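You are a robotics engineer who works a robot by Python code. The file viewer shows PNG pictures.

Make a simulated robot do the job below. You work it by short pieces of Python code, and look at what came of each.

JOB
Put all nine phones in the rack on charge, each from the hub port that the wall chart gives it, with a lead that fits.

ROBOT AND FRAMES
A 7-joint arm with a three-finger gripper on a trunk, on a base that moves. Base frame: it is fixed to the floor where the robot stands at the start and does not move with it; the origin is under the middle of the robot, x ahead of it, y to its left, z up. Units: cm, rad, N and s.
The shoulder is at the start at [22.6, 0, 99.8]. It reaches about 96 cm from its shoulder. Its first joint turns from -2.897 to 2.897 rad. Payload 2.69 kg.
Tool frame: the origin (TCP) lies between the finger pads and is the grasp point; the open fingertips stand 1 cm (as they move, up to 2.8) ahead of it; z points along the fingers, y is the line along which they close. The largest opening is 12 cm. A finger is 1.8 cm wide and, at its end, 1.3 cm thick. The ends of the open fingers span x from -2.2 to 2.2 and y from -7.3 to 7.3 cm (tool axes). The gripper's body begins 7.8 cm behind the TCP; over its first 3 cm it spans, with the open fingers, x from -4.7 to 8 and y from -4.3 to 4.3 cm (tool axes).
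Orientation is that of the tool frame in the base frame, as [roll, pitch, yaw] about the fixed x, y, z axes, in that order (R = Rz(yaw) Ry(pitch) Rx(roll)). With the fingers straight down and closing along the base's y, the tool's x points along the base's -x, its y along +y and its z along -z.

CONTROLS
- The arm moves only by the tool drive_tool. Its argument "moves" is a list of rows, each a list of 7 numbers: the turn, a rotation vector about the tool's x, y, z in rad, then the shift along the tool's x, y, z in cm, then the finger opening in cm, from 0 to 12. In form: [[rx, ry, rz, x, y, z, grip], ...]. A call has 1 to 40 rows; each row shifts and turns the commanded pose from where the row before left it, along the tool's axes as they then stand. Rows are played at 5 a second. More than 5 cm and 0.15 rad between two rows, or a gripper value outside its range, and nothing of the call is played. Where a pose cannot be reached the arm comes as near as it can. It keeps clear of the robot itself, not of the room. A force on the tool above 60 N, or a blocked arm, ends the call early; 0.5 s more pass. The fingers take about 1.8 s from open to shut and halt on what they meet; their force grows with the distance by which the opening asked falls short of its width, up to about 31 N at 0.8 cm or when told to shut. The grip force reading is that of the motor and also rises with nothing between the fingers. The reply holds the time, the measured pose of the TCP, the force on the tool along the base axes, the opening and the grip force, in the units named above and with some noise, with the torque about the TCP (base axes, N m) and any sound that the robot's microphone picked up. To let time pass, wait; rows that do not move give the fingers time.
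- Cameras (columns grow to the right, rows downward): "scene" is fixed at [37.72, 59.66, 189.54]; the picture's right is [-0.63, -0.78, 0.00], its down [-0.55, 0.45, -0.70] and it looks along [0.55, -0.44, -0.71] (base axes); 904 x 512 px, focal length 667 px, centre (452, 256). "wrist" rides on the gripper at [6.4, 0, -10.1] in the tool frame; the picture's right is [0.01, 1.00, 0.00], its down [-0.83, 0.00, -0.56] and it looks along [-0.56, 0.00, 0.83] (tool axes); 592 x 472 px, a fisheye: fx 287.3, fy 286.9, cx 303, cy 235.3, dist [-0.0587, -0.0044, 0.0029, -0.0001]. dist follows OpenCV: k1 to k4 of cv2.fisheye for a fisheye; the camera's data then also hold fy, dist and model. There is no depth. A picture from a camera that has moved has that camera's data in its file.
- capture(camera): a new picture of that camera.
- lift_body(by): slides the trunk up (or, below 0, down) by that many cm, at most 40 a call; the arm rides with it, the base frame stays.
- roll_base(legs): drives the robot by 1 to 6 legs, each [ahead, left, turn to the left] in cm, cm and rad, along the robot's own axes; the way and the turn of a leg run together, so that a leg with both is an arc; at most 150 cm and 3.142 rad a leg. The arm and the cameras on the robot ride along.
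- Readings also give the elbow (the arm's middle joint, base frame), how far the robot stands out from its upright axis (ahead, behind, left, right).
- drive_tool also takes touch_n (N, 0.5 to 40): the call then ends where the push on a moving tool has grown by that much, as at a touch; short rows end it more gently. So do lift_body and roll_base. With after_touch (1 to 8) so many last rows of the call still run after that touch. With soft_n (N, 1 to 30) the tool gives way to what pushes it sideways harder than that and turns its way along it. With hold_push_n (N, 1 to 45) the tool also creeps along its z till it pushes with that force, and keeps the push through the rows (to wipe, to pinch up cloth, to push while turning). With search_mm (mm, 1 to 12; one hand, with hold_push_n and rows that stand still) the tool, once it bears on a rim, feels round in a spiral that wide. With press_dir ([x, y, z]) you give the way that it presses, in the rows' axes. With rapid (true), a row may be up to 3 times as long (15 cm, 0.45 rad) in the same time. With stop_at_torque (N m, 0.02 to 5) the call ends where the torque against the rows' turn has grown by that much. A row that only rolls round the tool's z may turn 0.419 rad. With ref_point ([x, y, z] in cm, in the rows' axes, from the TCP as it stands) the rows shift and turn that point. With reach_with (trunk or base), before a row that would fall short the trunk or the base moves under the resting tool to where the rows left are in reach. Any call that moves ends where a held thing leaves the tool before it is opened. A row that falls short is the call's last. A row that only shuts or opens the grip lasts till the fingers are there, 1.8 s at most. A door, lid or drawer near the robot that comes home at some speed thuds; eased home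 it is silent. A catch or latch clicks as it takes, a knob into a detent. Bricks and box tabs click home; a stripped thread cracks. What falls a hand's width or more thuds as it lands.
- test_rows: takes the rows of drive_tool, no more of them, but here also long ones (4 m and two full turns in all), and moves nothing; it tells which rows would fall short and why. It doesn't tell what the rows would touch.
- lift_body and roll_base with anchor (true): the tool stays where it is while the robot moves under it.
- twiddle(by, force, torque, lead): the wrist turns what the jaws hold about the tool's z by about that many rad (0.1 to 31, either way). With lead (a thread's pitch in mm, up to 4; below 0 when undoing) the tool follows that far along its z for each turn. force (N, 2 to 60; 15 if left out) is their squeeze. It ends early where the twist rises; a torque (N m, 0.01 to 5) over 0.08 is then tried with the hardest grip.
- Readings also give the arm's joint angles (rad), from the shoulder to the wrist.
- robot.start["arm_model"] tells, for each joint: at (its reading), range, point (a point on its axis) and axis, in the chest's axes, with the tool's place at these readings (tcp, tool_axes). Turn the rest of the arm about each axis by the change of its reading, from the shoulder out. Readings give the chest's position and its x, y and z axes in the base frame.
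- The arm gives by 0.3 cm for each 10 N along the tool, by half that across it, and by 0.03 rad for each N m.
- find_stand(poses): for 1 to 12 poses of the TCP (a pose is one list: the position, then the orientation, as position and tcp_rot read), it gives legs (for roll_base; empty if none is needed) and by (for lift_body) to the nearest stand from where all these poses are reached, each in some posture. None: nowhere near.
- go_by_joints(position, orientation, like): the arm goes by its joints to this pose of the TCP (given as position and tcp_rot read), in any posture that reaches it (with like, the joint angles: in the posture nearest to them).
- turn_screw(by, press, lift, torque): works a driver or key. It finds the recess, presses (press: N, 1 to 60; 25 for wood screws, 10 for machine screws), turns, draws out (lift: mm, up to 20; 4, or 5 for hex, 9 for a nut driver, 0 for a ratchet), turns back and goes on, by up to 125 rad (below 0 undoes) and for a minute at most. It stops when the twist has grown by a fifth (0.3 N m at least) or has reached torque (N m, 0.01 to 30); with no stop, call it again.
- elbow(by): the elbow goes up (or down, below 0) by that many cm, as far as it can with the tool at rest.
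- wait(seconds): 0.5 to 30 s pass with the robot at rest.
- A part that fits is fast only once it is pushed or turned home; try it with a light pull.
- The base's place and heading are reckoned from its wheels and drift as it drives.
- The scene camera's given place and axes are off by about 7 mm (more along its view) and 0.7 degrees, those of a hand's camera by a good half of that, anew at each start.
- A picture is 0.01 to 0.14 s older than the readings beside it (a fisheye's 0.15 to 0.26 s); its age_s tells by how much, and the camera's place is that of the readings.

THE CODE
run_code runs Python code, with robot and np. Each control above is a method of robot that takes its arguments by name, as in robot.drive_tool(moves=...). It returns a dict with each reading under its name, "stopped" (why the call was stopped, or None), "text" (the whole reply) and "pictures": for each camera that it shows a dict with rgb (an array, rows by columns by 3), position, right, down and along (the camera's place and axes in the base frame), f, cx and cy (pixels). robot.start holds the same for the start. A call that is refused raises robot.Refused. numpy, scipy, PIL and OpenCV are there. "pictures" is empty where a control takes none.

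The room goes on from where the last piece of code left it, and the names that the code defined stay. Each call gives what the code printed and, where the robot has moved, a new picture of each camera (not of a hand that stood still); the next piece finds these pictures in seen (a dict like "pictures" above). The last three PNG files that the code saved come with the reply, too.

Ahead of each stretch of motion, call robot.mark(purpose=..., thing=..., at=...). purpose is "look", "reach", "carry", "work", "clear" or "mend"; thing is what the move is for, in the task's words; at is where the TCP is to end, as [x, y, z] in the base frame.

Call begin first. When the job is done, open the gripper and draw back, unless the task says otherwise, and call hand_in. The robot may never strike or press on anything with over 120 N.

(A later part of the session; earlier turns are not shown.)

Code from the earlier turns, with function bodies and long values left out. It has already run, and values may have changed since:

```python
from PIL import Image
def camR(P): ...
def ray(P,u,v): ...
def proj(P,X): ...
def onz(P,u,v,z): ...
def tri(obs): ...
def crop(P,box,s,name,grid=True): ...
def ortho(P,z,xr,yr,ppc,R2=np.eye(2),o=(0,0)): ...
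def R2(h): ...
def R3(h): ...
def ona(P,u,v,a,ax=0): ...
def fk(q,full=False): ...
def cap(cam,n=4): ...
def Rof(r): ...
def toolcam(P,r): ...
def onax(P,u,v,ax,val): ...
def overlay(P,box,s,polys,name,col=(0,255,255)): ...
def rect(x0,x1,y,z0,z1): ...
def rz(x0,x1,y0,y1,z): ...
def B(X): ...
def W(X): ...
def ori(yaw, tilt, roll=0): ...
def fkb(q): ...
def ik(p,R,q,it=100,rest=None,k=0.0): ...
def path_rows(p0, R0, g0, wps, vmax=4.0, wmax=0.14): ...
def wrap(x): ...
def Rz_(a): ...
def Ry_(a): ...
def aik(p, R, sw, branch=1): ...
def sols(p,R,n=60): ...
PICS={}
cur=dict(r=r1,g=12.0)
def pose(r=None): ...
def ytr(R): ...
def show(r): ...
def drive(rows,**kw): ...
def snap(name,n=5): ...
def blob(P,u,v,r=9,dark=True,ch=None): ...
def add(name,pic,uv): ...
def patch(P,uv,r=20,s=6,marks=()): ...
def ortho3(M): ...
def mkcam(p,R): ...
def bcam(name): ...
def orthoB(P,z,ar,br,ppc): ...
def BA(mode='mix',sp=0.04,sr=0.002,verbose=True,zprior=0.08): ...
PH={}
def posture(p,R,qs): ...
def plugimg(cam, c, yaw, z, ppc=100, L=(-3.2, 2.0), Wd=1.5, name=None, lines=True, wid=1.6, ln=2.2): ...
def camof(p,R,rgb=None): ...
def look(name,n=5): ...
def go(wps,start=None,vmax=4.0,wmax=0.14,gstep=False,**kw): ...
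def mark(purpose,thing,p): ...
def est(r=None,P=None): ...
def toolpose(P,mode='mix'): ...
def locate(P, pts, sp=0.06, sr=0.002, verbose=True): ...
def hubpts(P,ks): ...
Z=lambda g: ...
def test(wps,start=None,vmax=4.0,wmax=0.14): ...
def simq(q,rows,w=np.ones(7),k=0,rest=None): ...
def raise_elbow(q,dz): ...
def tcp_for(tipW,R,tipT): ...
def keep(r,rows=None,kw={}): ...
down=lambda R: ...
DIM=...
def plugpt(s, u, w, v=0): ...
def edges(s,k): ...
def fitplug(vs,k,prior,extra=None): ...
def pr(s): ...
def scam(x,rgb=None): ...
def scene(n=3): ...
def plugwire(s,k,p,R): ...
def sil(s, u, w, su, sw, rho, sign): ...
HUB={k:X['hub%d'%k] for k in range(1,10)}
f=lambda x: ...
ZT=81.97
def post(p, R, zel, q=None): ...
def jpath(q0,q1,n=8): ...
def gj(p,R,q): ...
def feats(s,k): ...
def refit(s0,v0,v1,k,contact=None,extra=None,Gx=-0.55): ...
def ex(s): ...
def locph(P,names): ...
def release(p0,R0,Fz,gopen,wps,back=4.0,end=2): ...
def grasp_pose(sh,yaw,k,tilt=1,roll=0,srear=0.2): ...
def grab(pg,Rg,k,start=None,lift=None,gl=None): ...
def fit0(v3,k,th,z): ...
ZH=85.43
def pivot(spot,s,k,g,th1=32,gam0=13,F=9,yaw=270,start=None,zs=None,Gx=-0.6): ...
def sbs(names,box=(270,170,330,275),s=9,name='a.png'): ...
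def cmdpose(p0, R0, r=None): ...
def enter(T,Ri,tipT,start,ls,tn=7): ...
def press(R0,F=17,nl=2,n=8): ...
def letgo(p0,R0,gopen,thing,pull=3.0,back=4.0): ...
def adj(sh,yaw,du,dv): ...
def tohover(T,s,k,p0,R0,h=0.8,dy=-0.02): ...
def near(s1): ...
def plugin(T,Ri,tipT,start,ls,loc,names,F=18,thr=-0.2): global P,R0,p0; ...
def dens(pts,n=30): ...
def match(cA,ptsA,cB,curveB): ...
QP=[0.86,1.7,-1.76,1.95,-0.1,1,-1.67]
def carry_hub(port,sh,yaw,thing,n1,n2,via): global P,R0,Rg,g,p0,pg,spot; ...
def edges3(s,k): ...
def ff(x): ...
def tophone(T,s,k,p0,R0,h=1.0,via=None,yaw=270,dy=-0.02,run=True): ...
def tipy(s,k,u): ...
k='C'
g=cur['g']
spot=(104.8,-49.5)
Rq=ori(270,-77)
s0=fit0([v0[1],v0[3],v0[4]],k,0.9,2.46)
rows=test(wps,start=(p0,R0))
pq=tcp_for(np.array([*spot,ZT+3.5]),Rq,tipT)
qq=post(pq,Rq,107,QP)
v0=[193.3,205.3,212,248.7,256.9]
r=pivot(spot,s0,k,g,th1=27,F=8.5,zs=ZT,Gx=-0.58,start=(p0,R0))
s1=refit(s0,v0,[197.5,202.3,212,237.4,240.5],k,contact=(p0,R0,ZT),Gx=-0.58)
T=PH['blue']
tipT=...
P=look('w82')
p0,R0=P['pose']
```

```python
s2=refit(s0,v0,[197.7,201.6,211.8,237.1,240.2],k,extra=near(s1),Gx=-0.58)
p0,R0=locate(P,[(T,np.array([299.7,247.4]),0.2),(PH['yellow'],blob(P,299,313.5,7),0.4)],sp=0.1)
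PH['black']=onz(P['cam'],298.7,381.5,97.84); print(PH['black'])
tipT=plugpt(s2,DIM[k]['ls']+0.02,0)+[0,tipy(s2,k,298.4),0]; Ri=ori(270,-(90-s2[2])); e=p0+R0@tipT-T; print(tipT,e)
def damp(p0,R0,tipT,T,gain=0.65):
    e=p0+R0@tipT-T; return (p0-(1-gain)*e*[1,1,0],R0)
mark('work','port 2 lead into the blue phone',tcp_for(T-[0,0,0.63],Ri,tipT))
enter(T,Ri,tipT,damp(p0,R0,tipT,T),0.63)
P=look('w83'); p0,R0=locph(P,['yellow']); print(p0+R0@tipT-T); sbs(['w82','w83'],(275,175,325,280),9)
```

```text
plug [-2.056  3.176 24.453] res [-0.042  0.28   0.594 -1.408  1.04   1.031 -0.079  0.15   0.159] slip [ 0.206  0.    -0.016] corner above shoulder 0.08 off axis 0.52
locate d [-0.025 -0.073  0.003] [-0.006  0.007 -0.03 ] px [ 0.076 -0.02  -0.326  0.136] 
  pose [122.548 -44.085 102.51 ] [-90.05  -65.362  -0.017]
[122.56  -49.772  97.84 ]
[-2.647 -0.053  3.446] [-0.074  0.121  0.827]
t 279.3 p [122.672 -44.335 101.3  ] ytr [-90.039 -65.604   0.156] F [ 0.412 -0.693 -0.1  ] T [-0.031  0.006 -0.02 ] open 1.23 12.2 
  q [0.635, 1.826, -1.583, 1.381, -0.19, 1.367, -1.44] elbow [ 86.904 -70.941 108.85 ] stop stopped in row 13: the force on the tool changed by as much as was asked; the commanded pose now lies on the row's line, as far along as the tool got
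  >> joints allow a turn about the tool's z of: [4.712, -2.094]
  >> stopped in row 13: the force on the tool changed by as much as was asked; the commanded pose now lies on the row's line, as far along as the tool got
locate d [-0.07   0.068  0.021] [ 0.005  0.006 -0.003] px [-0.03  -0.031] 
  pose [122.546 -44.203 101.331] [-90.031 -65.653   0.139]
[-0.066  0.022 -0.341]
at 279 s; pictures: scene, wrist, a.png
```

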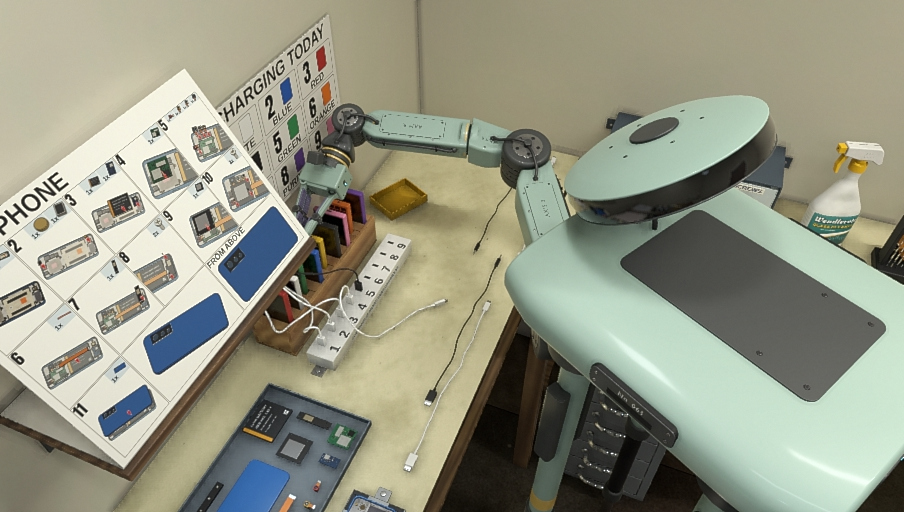

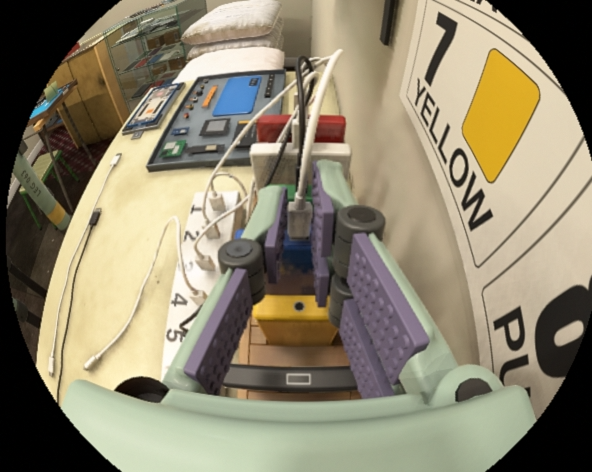

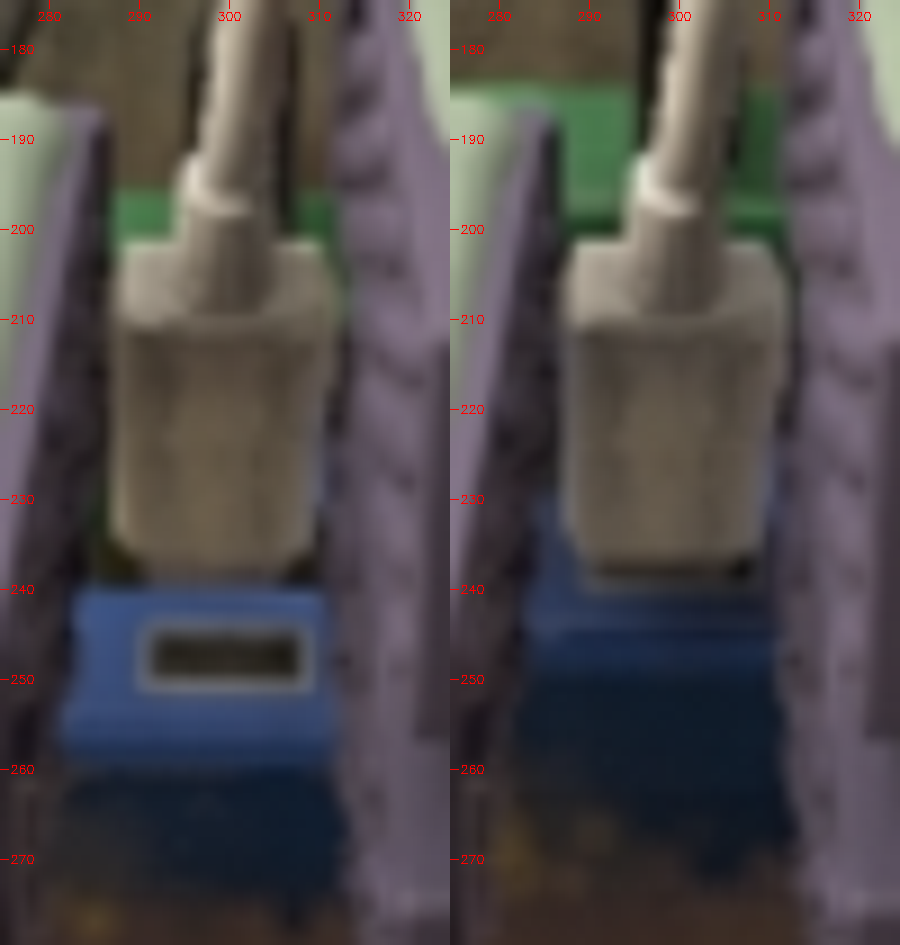

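```python
r=press(R0,17,nl=1,n=8)
P=look('w84'); p0,R0=locph(P,['yellow']); print(p0+R0@tipT-T); sbs(['w83','w84'],(275,175,325,280),9)
k='A'; sh=(95.6,-108.5); yaw=270
pg,Rg=grasp_pose(sh,yaw,k,tilt=3); ph=pg+[0,0.5,3]; print(pg)
print(onz(PICS['w62']['cam'],300,307,ZT),onz(PICS['w62']['cam'],200,305,ZT), onz(PICS['w55']['cam'],280,368,ZT))
Image.fromarray(ortho(PICS['w62']['cam'],ZT,(84,106),(-115,-100),40)).save('b.png')
```

```text
t 281.9 p [122.59  -44.196 100.88 ] ytr [-90.103 -66.406   0.128] F [ 1.514 -0.167 15.9  ] T [ 0.336 -0.075 -0.08 ] open 1.21 30.8 
  q [0.635, 1.808, -1.585, 1.384, -0.194, 1.36, -1.445] elbow [ 86.987 -71.057 108.05 ] stop None
  >> mean force: [1.18, 0.63, 13.76]
  >> joints allow a turn about the tool's z of: [4.712, -2.094]
  >> heard: snap
locate d [-0.066  0.005  0.002] [ 0.     0.005 -0.003] px [-0.027 -0.002] 
  pose [122.554 -44.195 100.824] [-90.111 -66.349   0.111]
[-0.057  0.076 -0.823]
[  95.6   -105.913   84.782]
[ 103.531 -112.669   81.97 ] [  94.361 -113.022   81.97 ] [  95.738 -111.943   81.97 ]
at 282 s; pictures: scene, wrist, a.png, b.png
```

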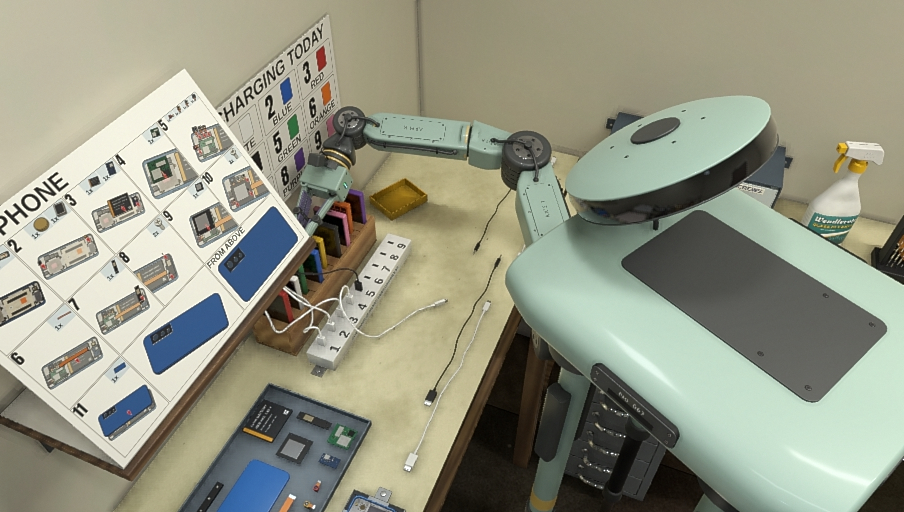

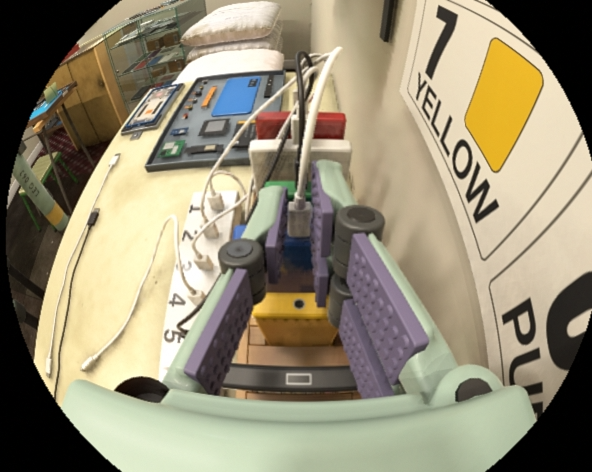

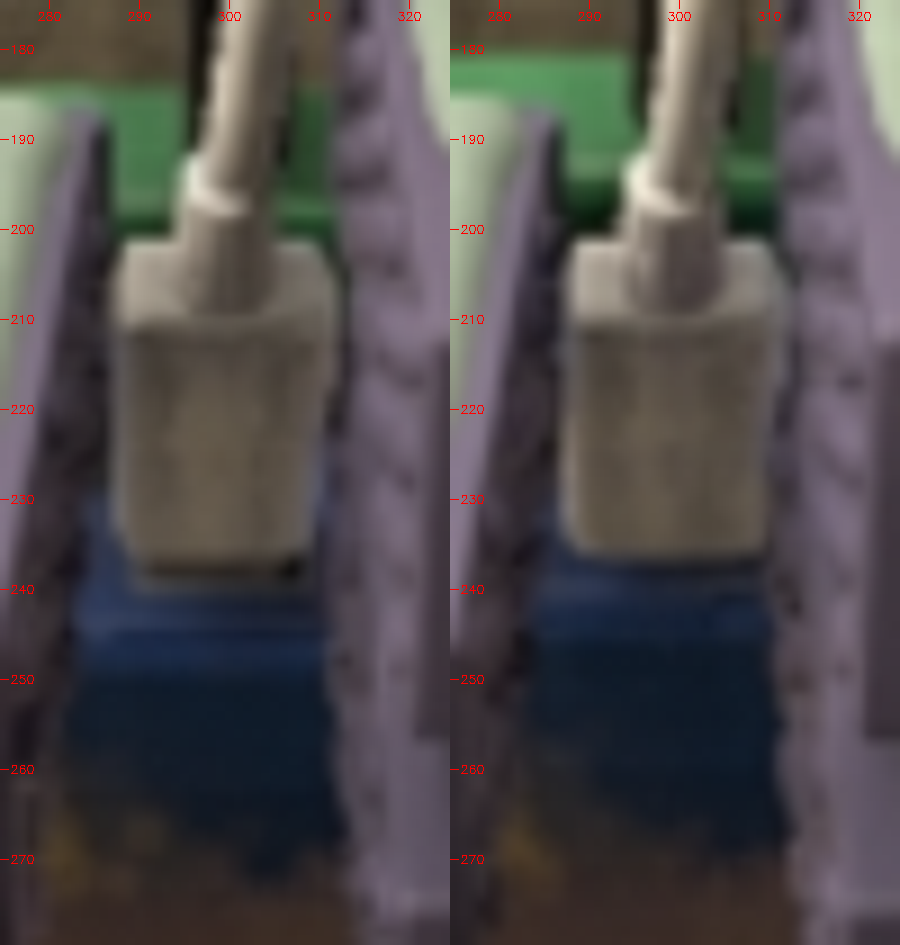

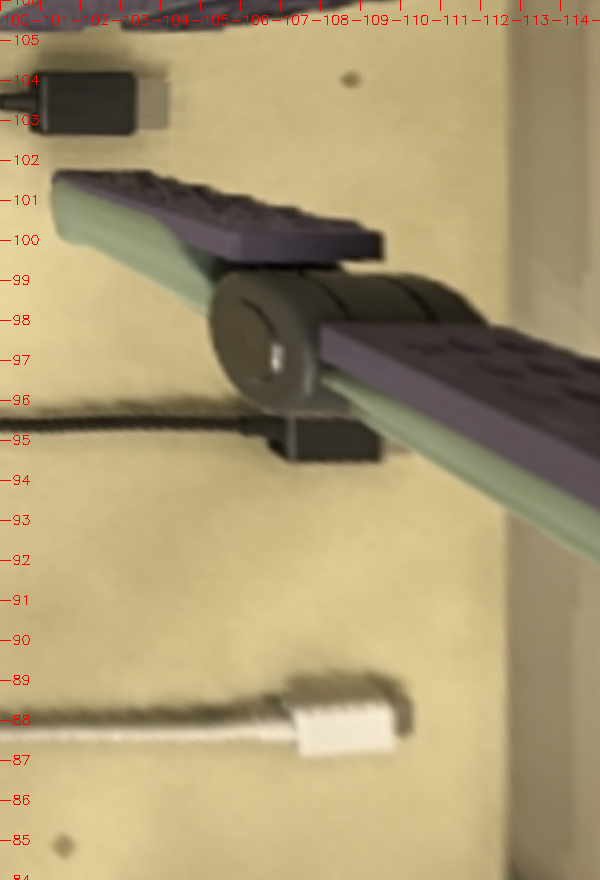

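```python
sh=(95.5,-108.6); pg,Rg=grasp_pose(sh,yaw,k,tilt=3,srear=0.1); ph=pg+[0,0.6,3]
end=p0+[0,0,0.03]-4*R0[:,2]+[0,0,0.5]
wps=[(np.array([114,-60,105.]),ori(270,-45),2.6),(np.array([100,-90,98.]),ori(270,-5),2.6),(ph+[0.3,2,2],ori(270,4),2.6),(ph,Rg,2.6,1.2)]
rows,_=path_rows(p0,R0,2.2,[(end,R0,2.2)]+wps+[(pg,Rg,2.6)]); t=robot.test_rows(moves=rows)['text']; print(t)
q=cur['r']['joint angles']
for i,(p_,R_) in enumerate(path_rows(p0,R0,2.2,[(end,R0,2.2)]+wps)[1]):
    q=ik(p_,R_,q)[0]
    if i%4==0: print(q,fkb(q)[2][3],fkb(q)[2][5])
print(q,fkb(q)[2][3],fkb(q)[2][5])
if 'every row' in t:
    end,Re=letgo(p0,R0,2.4,'blue phone lead',pull=0)
    rows,_=path_rows(end,Re,2.4,wps)
    mark('reach','black lead for port 6',ph)
    drive(rows+[Z(2.6)]*2)
    P=look('w85'); plugimg(P['cam'],sh,yaw,ZT+0.75,name='a.png'); print(P['pose'][0])
```

```text
every row is in reach
[ 0.641  1.818 -1.575  1.336 -0.186  1.415 -1.445] [ 86.58  -71.05  108.585] [122.479 -67.591 111.333]
[ 0.818  1.982 -1.566  1.303 -0.292  1.642 -1.486] [ 80.488 -71.79  114.179] [116.11  -75.088 119.513]
[ 0.98   2.069 -1.607  1.261 -0.531  1.78  -1.689] [ 75.188 -71.905 116.881] [109.322 -82.359 122.701]
[ 1.097  2.094 -1.681  1.207 -0.818  1.753 -1.945] [ 71.501 -72.101 117.42 ] [103.098 -88.984 122.407]
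[ 1.132  2.03  -1.78   1.088 -1.05   1.625 -2.162] [ 70.251 -73.37  115.078] [ 98.306 -95.979 118.246]
[ 1.061  1.903 -1.867  0.832 -1.176  1.541 -2.356] [ 72.502 -74.986 110.528] [  95.686 -102.671  112.607]
[ 1.016  1.861 -1.881  0.721 -1.185  1.554 -2.417] [ 74.05  -75.23  109.047] [  95.485 -104.277  111.289]
t 284.1 p [122.532 -47.852 102.86 ] ytr [-90.257 -65.547   0.204] F [-0.519 -0.511 -1.2  ] T [ 0.012 -0.019  0.03 ] open 2.41 0.0 
  q [0.642, 1.822, -1.56, 1.286, -0.202, 1.468, -1.438] elbow [ 86.816 -70.994 108.91 ] stop None
  >> joints allow a turn about the tool's z of: [4.712, -1.92]
t 288.7 p [  95.853 -105.831   88.54 ] ytr [-89.717   4.011  -0.32 ] F [-0.015  0.583  0.7  ] T [0.001 0.022 0.   ] open 2.58 0.2 
  q [1.019, 1.82, -1.744, 0.712, -1.33, 1.6, -2.407] elbow [ 74.09  -75.433 108.16 ] stop None
  >> mean force: [0.3, -0.27, -0.3]
  >> joints allow a turn about the tool's z of: [5.411, -0.524]
[  95.793 -105.8     88.487]
at 289 s; pictures: scene, wrist, a.png
```

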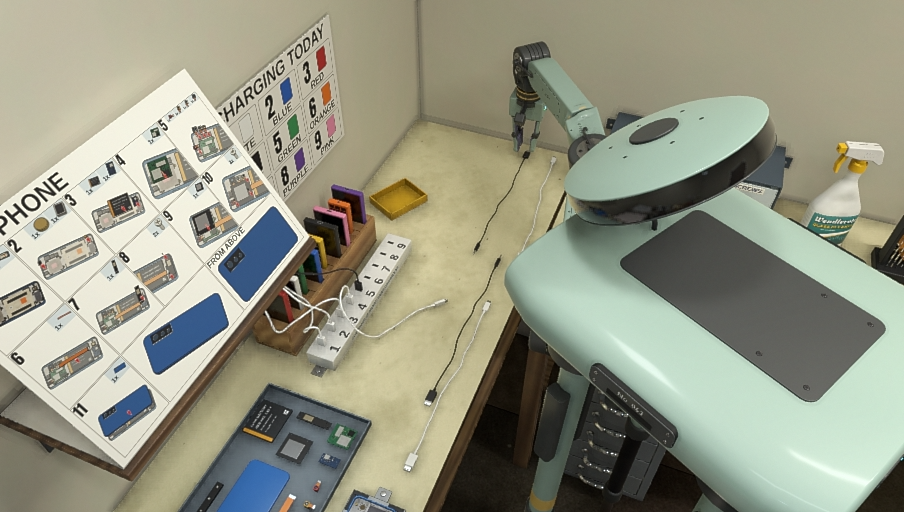

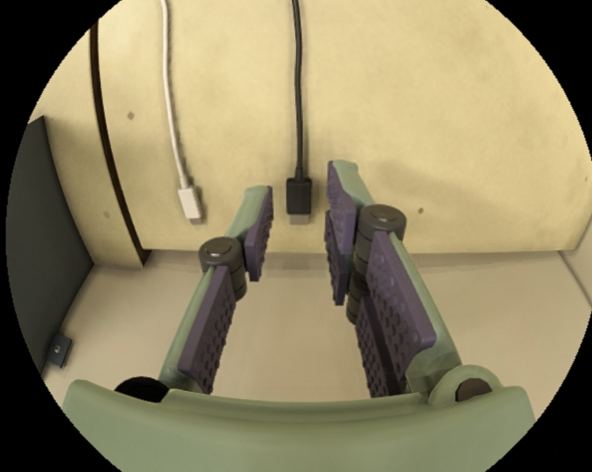

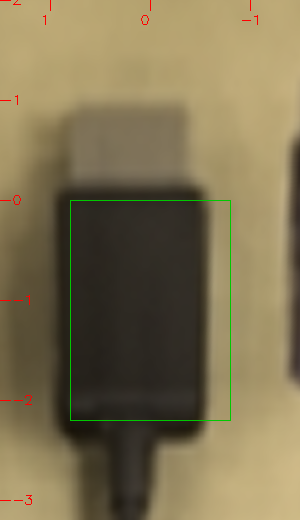

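```python
def carry_hub(port,sh,yaw,thing,n1,n2,via,tilt=1,srear=0.15,roll=0,first=None,gam=13):
    global P,p0,R0,g,spot,pg,Rg
    k='A'; pg,Rg=grasp_pose(sh,yaw,k,tilt=tilt,srear=srear,roll=roll)
    mark('reach',thing,pg)
    r=grab(pg,Rg,k,start=P['pose']); g=cur['g']
    P=look(n1); p0,R0=P['pose']; print(p0,ytr(R0))
    if not 1.5<r['opening']<1.7: print('bad grip'); sbs([n1]); return
    spot=(111.3,HUB[port][1]); Rq=ori(270,-(90-gam)); tipT=plugpt([-2.4,2.54,tilt],0.9,0)
    pq=tcp_for(np.array([*spot,ZH+3]),Rq,tipT); qq=post(pq,Rq,108,QP)
    wps=(first or [(pg+[0,0.5,3],Rg,g,1.5),(pg+[0,8,14],ori(270,-12),g)])+[(np.array(v[0],float),v[1],g) for v in via]
    rows,_=path_rows(p0,R0,g,wps); t=robot.test_rows(moves=rows)['text']; print(t)
    if 'every row' not in t: return
    mark('carry',thing,pq)
    r=drive(rows)
    if r['stopped']: return
    gj(pq,Rq,qq)
    P=look(n2); sbs([n1,n2]); print(P['pose'][0])
carry_hub(6,adj(sh,270,0.15,0.17),270,'black lead to hub port 6','w86','w87',[((103,-74,104.),ori(270,-42))],tilt=3,srear=0.1,gam=15)
```

```text
t 291.2 p [  95.503 -106.287   85.06 ] ytr [-90.251   2.865   0.32 ] F [0.507 0.287 0.3  ] T [ 0.014  0.004 -0.03 ] open 1.61 12.1 
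  q [1.016, 1.766, -1.752, 0.688, -1.335, 1.569, -2.417] elbow [ 74.294 -75.824 106.15 ] stop None
  >> mean force: [-0.27, -0.26, -0.03]
  >> joints allow a turn about the tool's z of: [5.411, -0.524]
[  95.49  -106.252   84.96 ] [-90.277   2.809   0.321]
every row is in reach
t 294.4 p [102.978 -74.129 104.25 ] ytr [-89.995 -42.114  -0.365] F [-0.22  -0.795 -0.5  ] T [0.   0.   0.03] open 1.61 12.3 
  q [1.096, 2.009, -1.592, 1.189, -0.429, 1.941, -1.768] elbow [ 71.591 -73.514 115.27 ] stop None
  >> joints allow a turn about the tool's z of: [4.887, -1.222]
t 295.9 p [111.199 -51.516  92.43 ] ytr [-90.169 -75.173   0.141] F [ 0.186  0.125 -0.7  ] T [-0.014 -0.004 -0.01 ] open 1.61 11.9 
  q [0.969, 1.758, -1.784, 1.662, -0.056, 1.377, -1.758] elbow [ 75.983 -75.723 105.99 ] stop None
[111.243 -51.35   92.361]
at 296 s; pictures: scene, wrist, a.png
```

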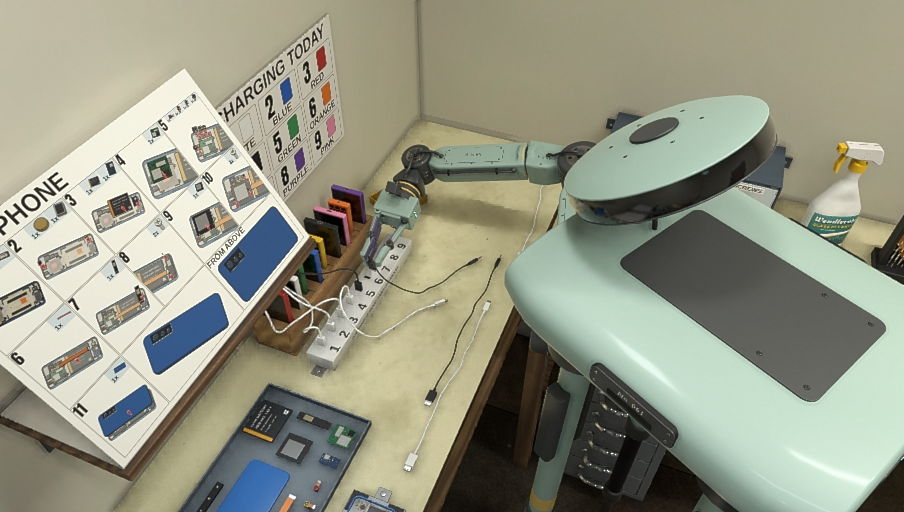

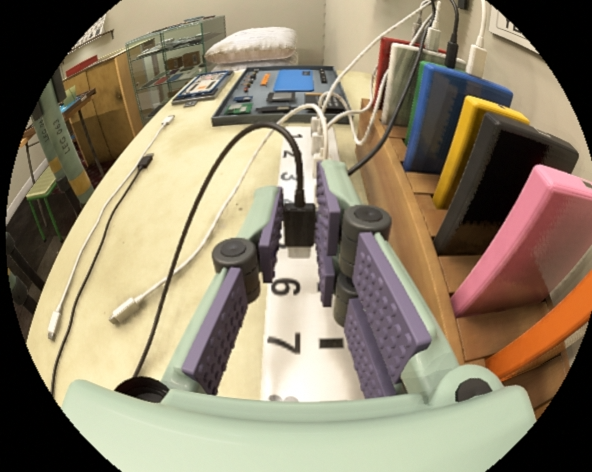

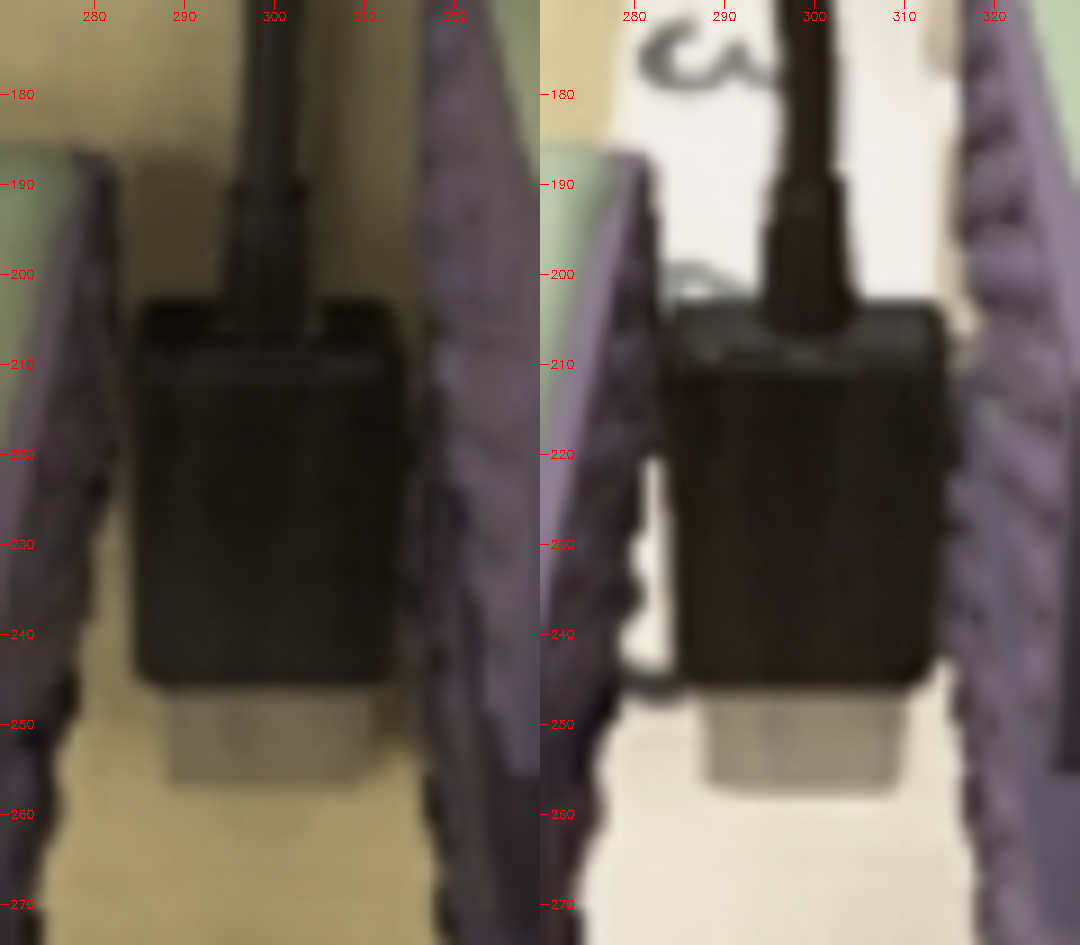

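```python
k='A'; v0=[192,202.6,211.3,246.2,257.8]; s0=fit0([v0[1],v0[3],v0[4]],k,2.9,2.7)
p0,R0=locate(P,hubpts(P,(7,)))
mark('work','black lead for port 6: stand the plug up in the grip',tcp_for(np.array([*spot,ZH]),ori(270,-67),plugpt(s0,0.9,0)))
r=pivot(spot,s0,k,g,th1=23,gam0=15,F=8.5,zs=ZH,Gx=-0.58,start=(p0,R0))
P=look('w88'); p0,R0=locate(P,hubpts(P,(8,))); sbs(['w87','w88'])
```

```text
plug0 [-2.407  2.7    2.893] [ 0.038 -0.011 -0.036 -0.009 -0.01 ]
locate d [-0.062  0.016 -0.001] [ 0.007  0.024 -0.006] px [-0.055 -0.015] 
  pose [111.181 -51.335  92.359] [-90.053 -75.09    0.135]
t 297.3 p [111.449 -51.703  89.69 ] ytr [-89.985 -75.003  -0.291] F [-0.658  0.258  0.   ] T [-0.014 -0.004  0.02 ] open 1.61 11.8 
  q [0.955, 1.73, -1.822, 1.642, -0.077, 1.375, -1.785] elbow [ 76.589 -75.87  104.53 ] stop None
  >> joints allow a turn about the tool's z of: [5.236, -1.92]
t 300.0 p [111.314 -51.983  89.48 ] ytr [-89.859 -67.553   0.21 ] F [0.482 3.289 9.7  ] T [ 0.272 -0.027  0.02 ] open 1.61 13.0 
  q [0.955, 1.794, -1.817, 1.66, -0.143, 1.349, -1.765] elbow [ 76.501 -75.499 107.06 ] stop None
  >> mean force: [-1.05, 2.04, 9.83]
  >> joints allow a turn about the tool's z of: [5.061, -1.92]
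locate d [-0.055  0.059 -0.002] [ 0.014  0.013 -0.011] px [-0.043 -0.046] 
  pose [111.301 -51.961  89.498] [-89.825 -67.624   0.171]
at 300 s; pictures: scene, wrist, a.png
```

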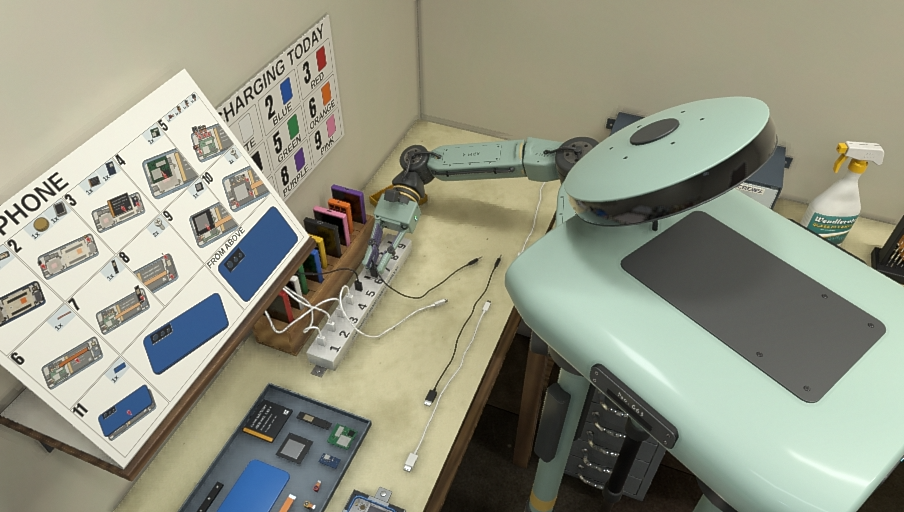

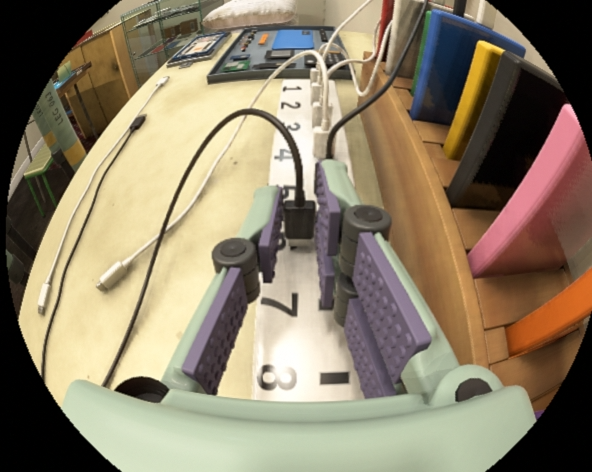

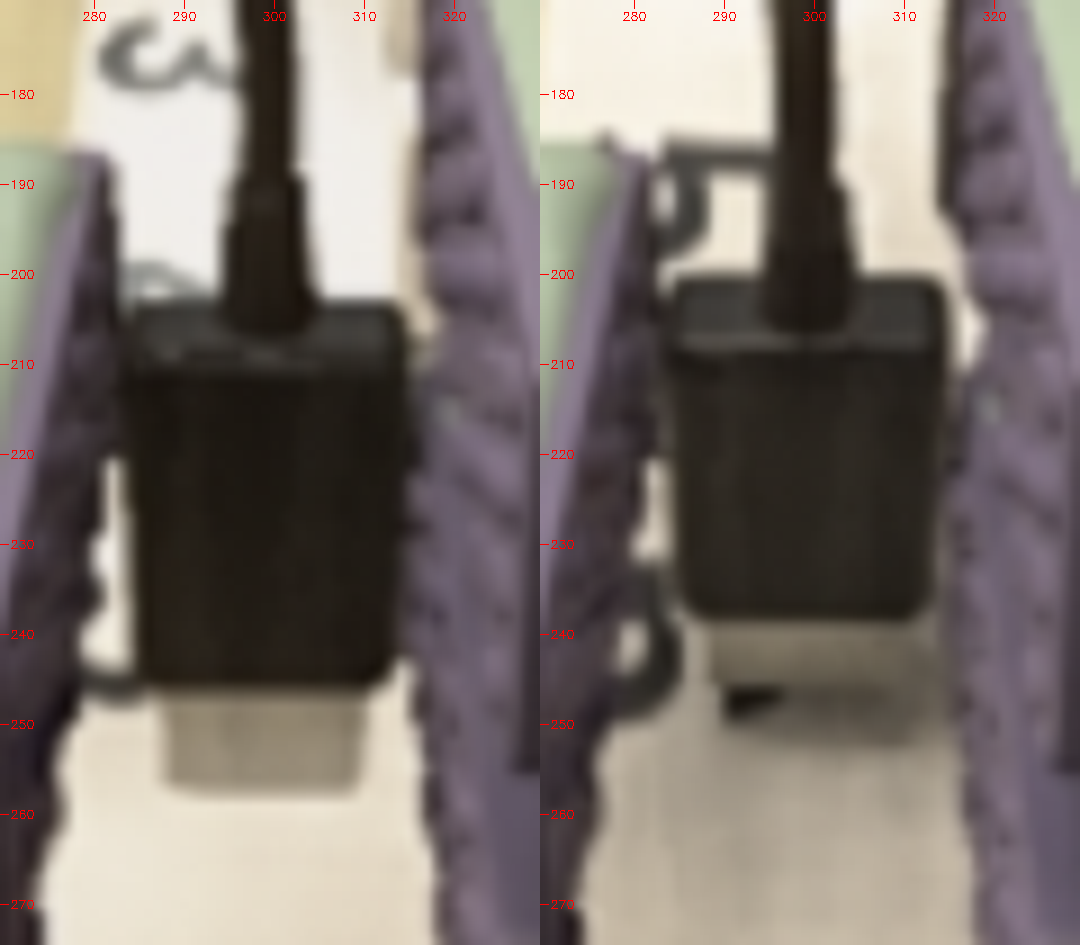

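```python
s1=refit(s0,v0,[np.nan,199.7,np.nan,238.5,245.7],k,contact=(p0,R0,ZH),Gx=-0.58)
T=HUB[6]
mark('carry','black lead to hub port 6',tcp_for(T,ori(270,-70),plugpt(s1,0.9,0)))
tipT,Ri=tohover(T,s1,k,p0,R0)
P=look('w89'); p0,R0=P['pose']; print(p0+R0@tipT-T, proj(P['cam'],T)); sbs(['w88','w89'],(270,180,330,285))
```

```text
plug [-2.128  3.17  19.947] res [ 0.457 -0.819  0.507  0.855 -0.308 -0.163] slip [ 0.171  0.    -0.062] corner above shoulder 0.1 off axis 0.49
t 301.5 p [113.318 -52.197  90.18 ] ytr [-90.2   -69.161  -0.44 ] F [ 0.352 -1.003  0.   ] T [-0.012  0.019  0.01 ] open 1.61 11.6 
  q [0.911, 1.775, -1.803, 1.595, -0.129, 1.37, -1.737] elbow [ 77.887 -75.261 106.04 ] stop None
  >> mean force: [0.32, -0.26, -0.26]
  >> joints allow a turn about the tool's z of: [5.061, -1.92]
[ 0.184 -0.172  0.826] [296.065 248.071]
at 302 s; pictures: scene, wrist, a.png
```

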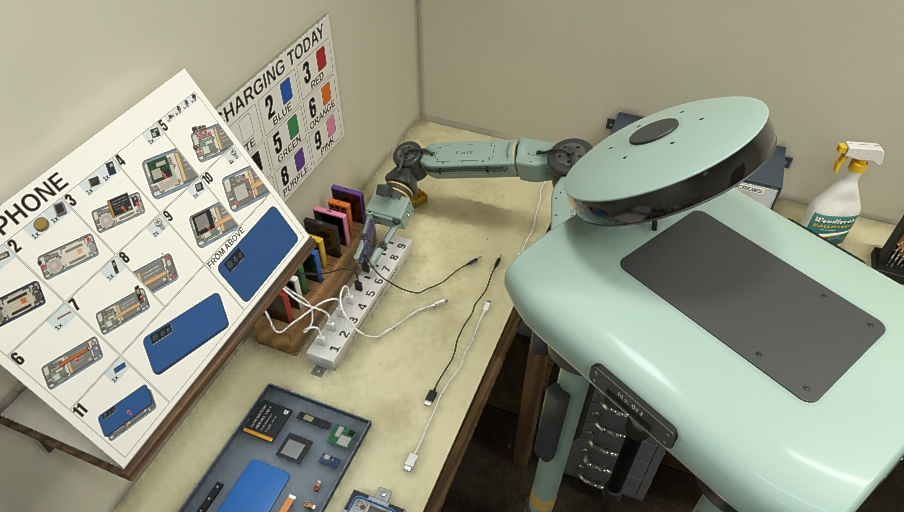

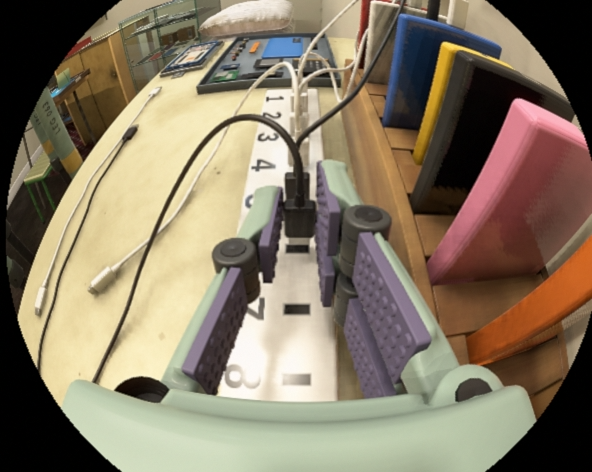

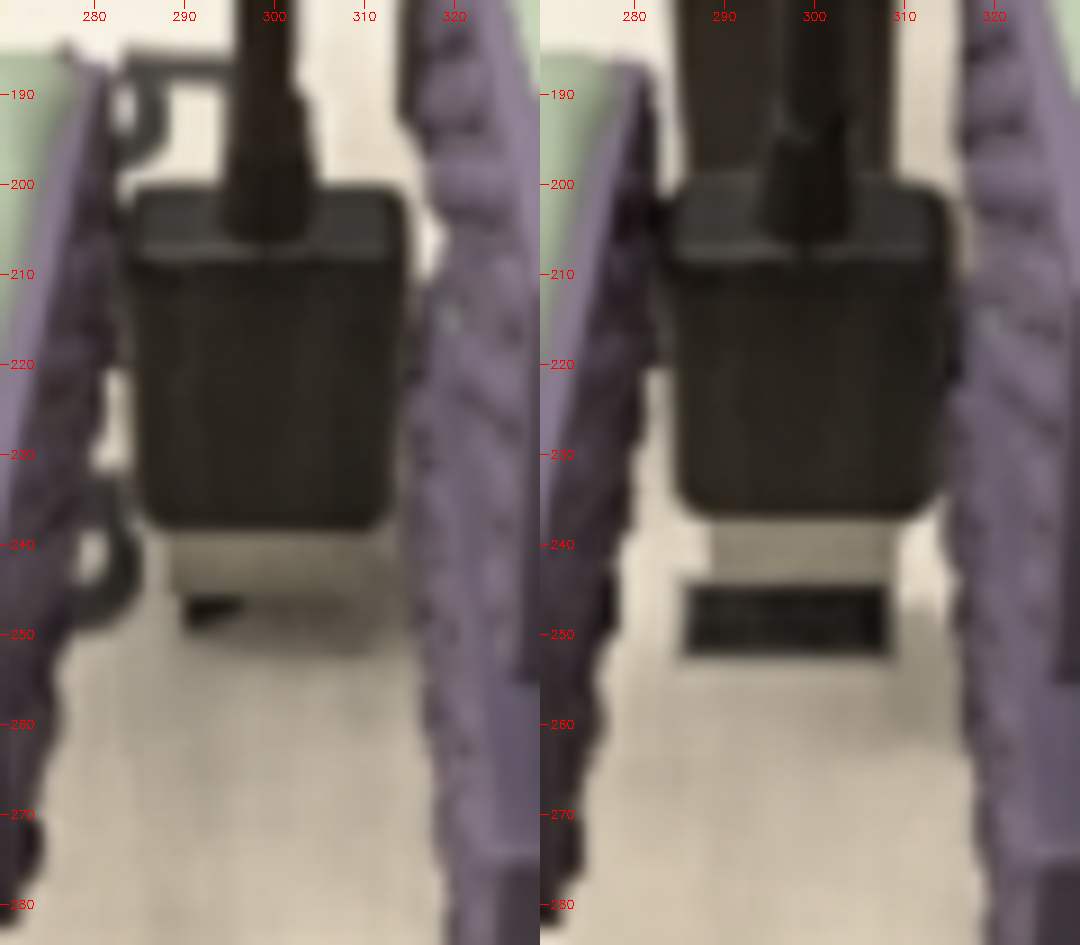

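```python
s2=refit(s0,v0,[np.nan,199.4,np.nan,237.4,244.3],k,extra=near(s1),Gx=-0.58)
p0,R0=locate(P,[(T,np.array([296.85,248.5]),0.25)]+hubpts(P,(7,)))
tipT=plugpt(s2,DIM[k]['ls']+0.02,0)+[0,tipy(s2,k,298.7),0]; Ri=ori(270,-(90-s2[2])); print(p0+R0@tipT-T)
mark('work','black lead into hub port 6',tcp_for(T-[0,0,0.88],Ri,tipT))
ok=plugin(T,Ri,tipT,damp(p0,R0,tipT,T),0.88,lambda P:locate(P,hubpts(P,(7,))),['w90','w91'],thr=-0.27); print(ok)
```

```text
plug [-2.096  3.232 21.673] res [ 0.436 -0.544  0.347  0.917 -0.253  0.229  0.244] slip [ 0.183  0.    -0.051] corner above shoulder 0.11 off axis 0.56
locate d [-0.046  0.021  0.013] [ 0.008  0.013 -0.   ] px [-0.016 -0.018 -0.025 -0.006] 
  pose [113.251 -52.101  90.287] [-90.289 -69.065  -0.434]
[ 0.121 -0.055  0.847]
t 305.8 p [113.183 -52.11   89.03 ] ytr [-89.794 -68.814   0.261] F [-1.276 -0.427 -0.2  ] T [-0.027 -0.008 -0.03 ] open 1.61 12.3 
  q [0.906, 1.766, -1.826, 1.597, -0.138, 1.363, -1.772] elbow [ 78.138 -75.265 106.02 ] stop stopped in row 13: the force on the tool changed by as much as was asked; the commanded pose now lies on the row's line, as far along as the tool got
  >> joints allow a turn about the tool's z of: [5.236, -1.92]
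  >> stopped in row 13: the force on the tool changed by as much as was asked; the commanded pose now lies on the row's line, as far along as the tool got
locate d [-0.004 -0.034 -0.013] [-0.006  0.001 -0.   ] px [-0.004  0.031] 
  pose [113.129 -52.058  89.043] [-89.767 -68.797   0.247]
tip [ 0.027 -0.03  -0.408]
t 309.3 p [113.146 -52.135  88.44 ] ytr [-89.575 -69.444   0.213] F [-2.442 -0.457 19.2  ] T [0.352 0.054 0.06 ] open 1.61 31.1 
  q [0.899, 1.745, -1.833, 1.585, -0.145, 1.37, -1.777] elbow [ 78.393 -75.099 105.5  ] stop None
  >> mean force: [-0.73, -1.99, 14.67]
  >> joints allow a turn about the tool's z of: [5.236, -1.92]
  >> heard: snap
locate d [-0.021  0.032  0.014] [ 0.005  0.004 -0.002] px [-0.016 -0.028] 
  pose [113.139 -52.056  88.42 ] [-89.526 -69.472   0.143]
tip [ 0.019  0.018 -1.003]
True
at 309 s; pictures: scene, wrist, a.png
```

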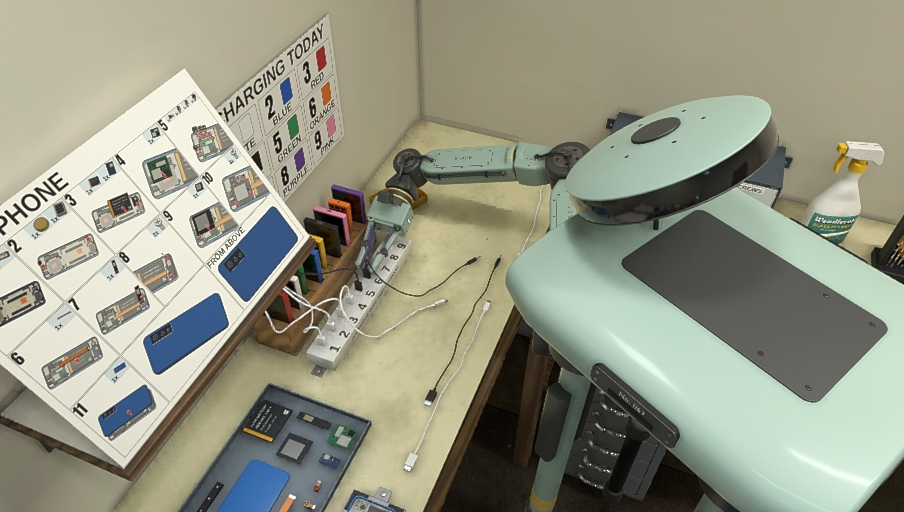

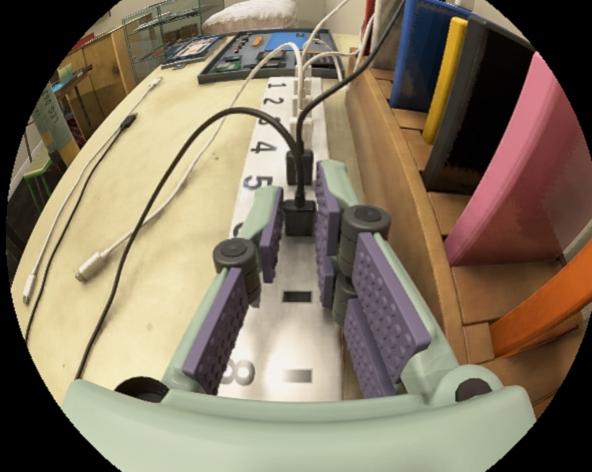

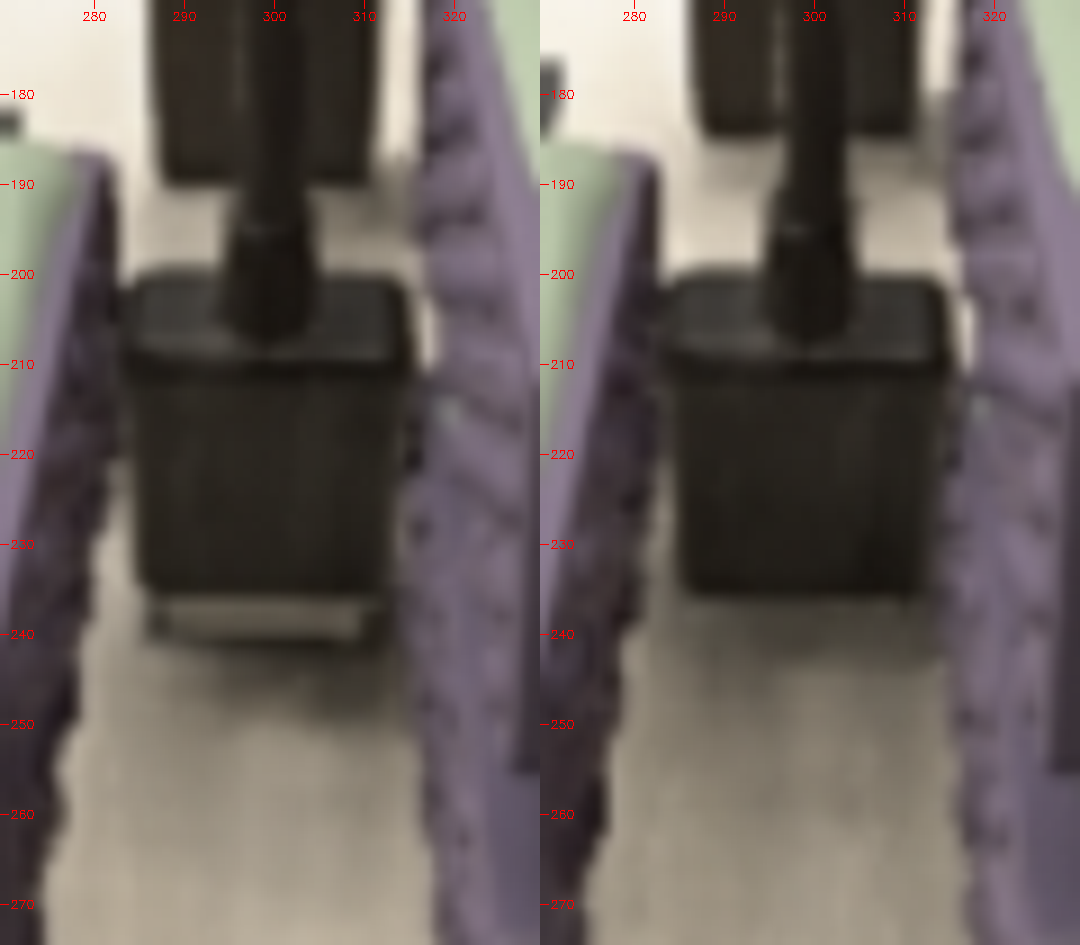

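```python
S=scene(); Image.fromarray(ortho(S,ZT+0.5,(82,112),(-76,-12),18)).save('a.png')
sh=(89.9,-28.6)
for dz,roll,yw in [(0,-10,90),(0,-10,100),(4,-6,90),(4,-6,100),(8,0,90),(8,0,100),(10,0,90),(10,0,100),(14,0,90),(14,0,100)]:
    pg,Rg=grasp_pose(sh,yw,'A',tilt=1,roll=roll)
    for q0 in ([0.3,2.0,-1.2,2.4,-1.1,1.4,2.9],[0.3,2.0,-1.2,2.4,-1.1,1.4,-2.9]):
        q,e1,e2=ik(pg+[0,0,dz],Rg,q0,300); print(dz,roll,yw,q,round(e1,2),round(e2,3),fkb(q)[2][3]-[0,0,dz],fkb(q)[2][5]-[0,0,dz])
```

```text
0 -10 90 [ 0.756  2.164 -1.124  2.566 -1.12   1.061  3.002] 10.13 0.187 [ 80.872 -67.312 121.17 ] [ 91.609 -33.648 113.442]
0 -10 90 [ 0.55   1.93  -1.168  2.566 -1.249  1.389 -2.944] 8.24 0.204 [ 88.205 -67.996 113.733] [ 91.848 -32.049 112.068]
0 -10 100 [ 0.719  2.164 -1.155  2.566 -1.157  1.111  3.002] 9.34 0.192 [ 81.921 -66.892 121.089] [ 91.784 -33.084 112.839]
0 -10 100 [ 0.327  1.381 -1.097  2.566 -1.379  1.931 -3.002] 5.5 0.199 [ 95.338 -64.995  94.557] [ 92.964 -32.377 110.004]
4 -6 90 [ 0.738  2.164 -1.04   2.566 -0.939  1.185  3.002] 4.8 0.109 [ 81.16  -67.007 117.387] [ 90.162 -32.553 111.049]
4 -6 90 [ 0.519  1.893 -1.055  2.566 -1.08   1.5   -3.001] 3.9 0.101 [ 89.08  -67.821 108.823] [ 90.252 -31.707 110.443]
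4 -6 100 [ 0.621  2.024 -1.069  2.566 -1.034  1.349  3.002] 3.94 0.094 [ 85.384 -67.906 113.079] [ 90.442 -32.188 110.453]
4 -6 100 [ 0.29   1.484 -0.976  2.566 -1.18   1.912 -3.002] 2.67 0.094 [ 96.348 -64.413  94.621] [ 90.88  -31.979 109.666]
8 0 90 [ 0.69   2.154 -1.009  2.541 -0.803  1.348  3.002] 0.0 0.0 [ 82.438 -66.56  113.179] [ 89.913 -31.517 108.244]
8 0 90 [ 0.43   1.784 -0.974  2.541 -0.957  1.69  -3.002] 0.0 0.0 [ 92.    -66.958 101.339] [ 89.914 -31.515 108.244]
8 0 100 [ 0.551  1.966 -1.017  2.529 -0.9    1.518  2.966] 0.0 0.0 [ 87.616 -67.52  107.355] [ 90.419 -31.47  108.244]
8 0 100 [ 0.234  1.516 -0.895  2.529 -1.021  1.969 -3.002] 0.0 0.0 [ 97.543 -63.001  92.022] [ 90.42  -31.468 108.244]
10 0 90 [ 0.688  2.138 -0.955  2.504 -0.766  1.412  3.002] 0.0 0.0 [ 82.488 -66.822 110.825] [ 89.913 -31.517 108.244]
10 0 90 [ 0.42   1.798 -0.92   2.504 -0.907  1.724 -3.002] 0.0 0.0 [ 92.066 -66.661  99.974] [ 89.914 -31.515 108.244]
10 0 100 [ 0.555  1.977 -0.963  2.493 -0.851  1.555  2.955] 0.0 0.0 [ 87.309 -67.428 105.868] [ 90.419 -31.47  108.244]
10 0 100 [ 0.226  1.56  -0.849  2.493 -0.967  1.973 -3.002] 0.0 0.0 [ 97.601 -62.841  91.74 ] [ 90.42  -31.468 108.244]
14 0 90 [ 0.677  2.123 -0.862  2.423 -0.7    1.524  3.002] 0.0 0.0 [ 82.641 -66.91  106.617] [ 89.913 -31.517 108.244]
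14 0 90 [ 0.399  1.833 -0.827  2.423 -0.822  1.791 -3.002] 0.0 0.0 [ 92.169 -65.953  97.42 ] [ 89.914 -31.515 108.244]
14 0 100 [ 0.555  2.003 -0.871  2.412 -0.767  1.631  2.936] 0.0 0.0 [ 86.864 -67.07  102.923] [ 90.419 -31.47  108.244]
14 0 100 [ 0.209  1.639 -0.766  2.412 -0.874  1.996 -3.002] 0.0 0.0 [ 97.639 -62.309  90.782] [ 90.42  -31.468 108.244]
at 309 s; pictures: a.png
```

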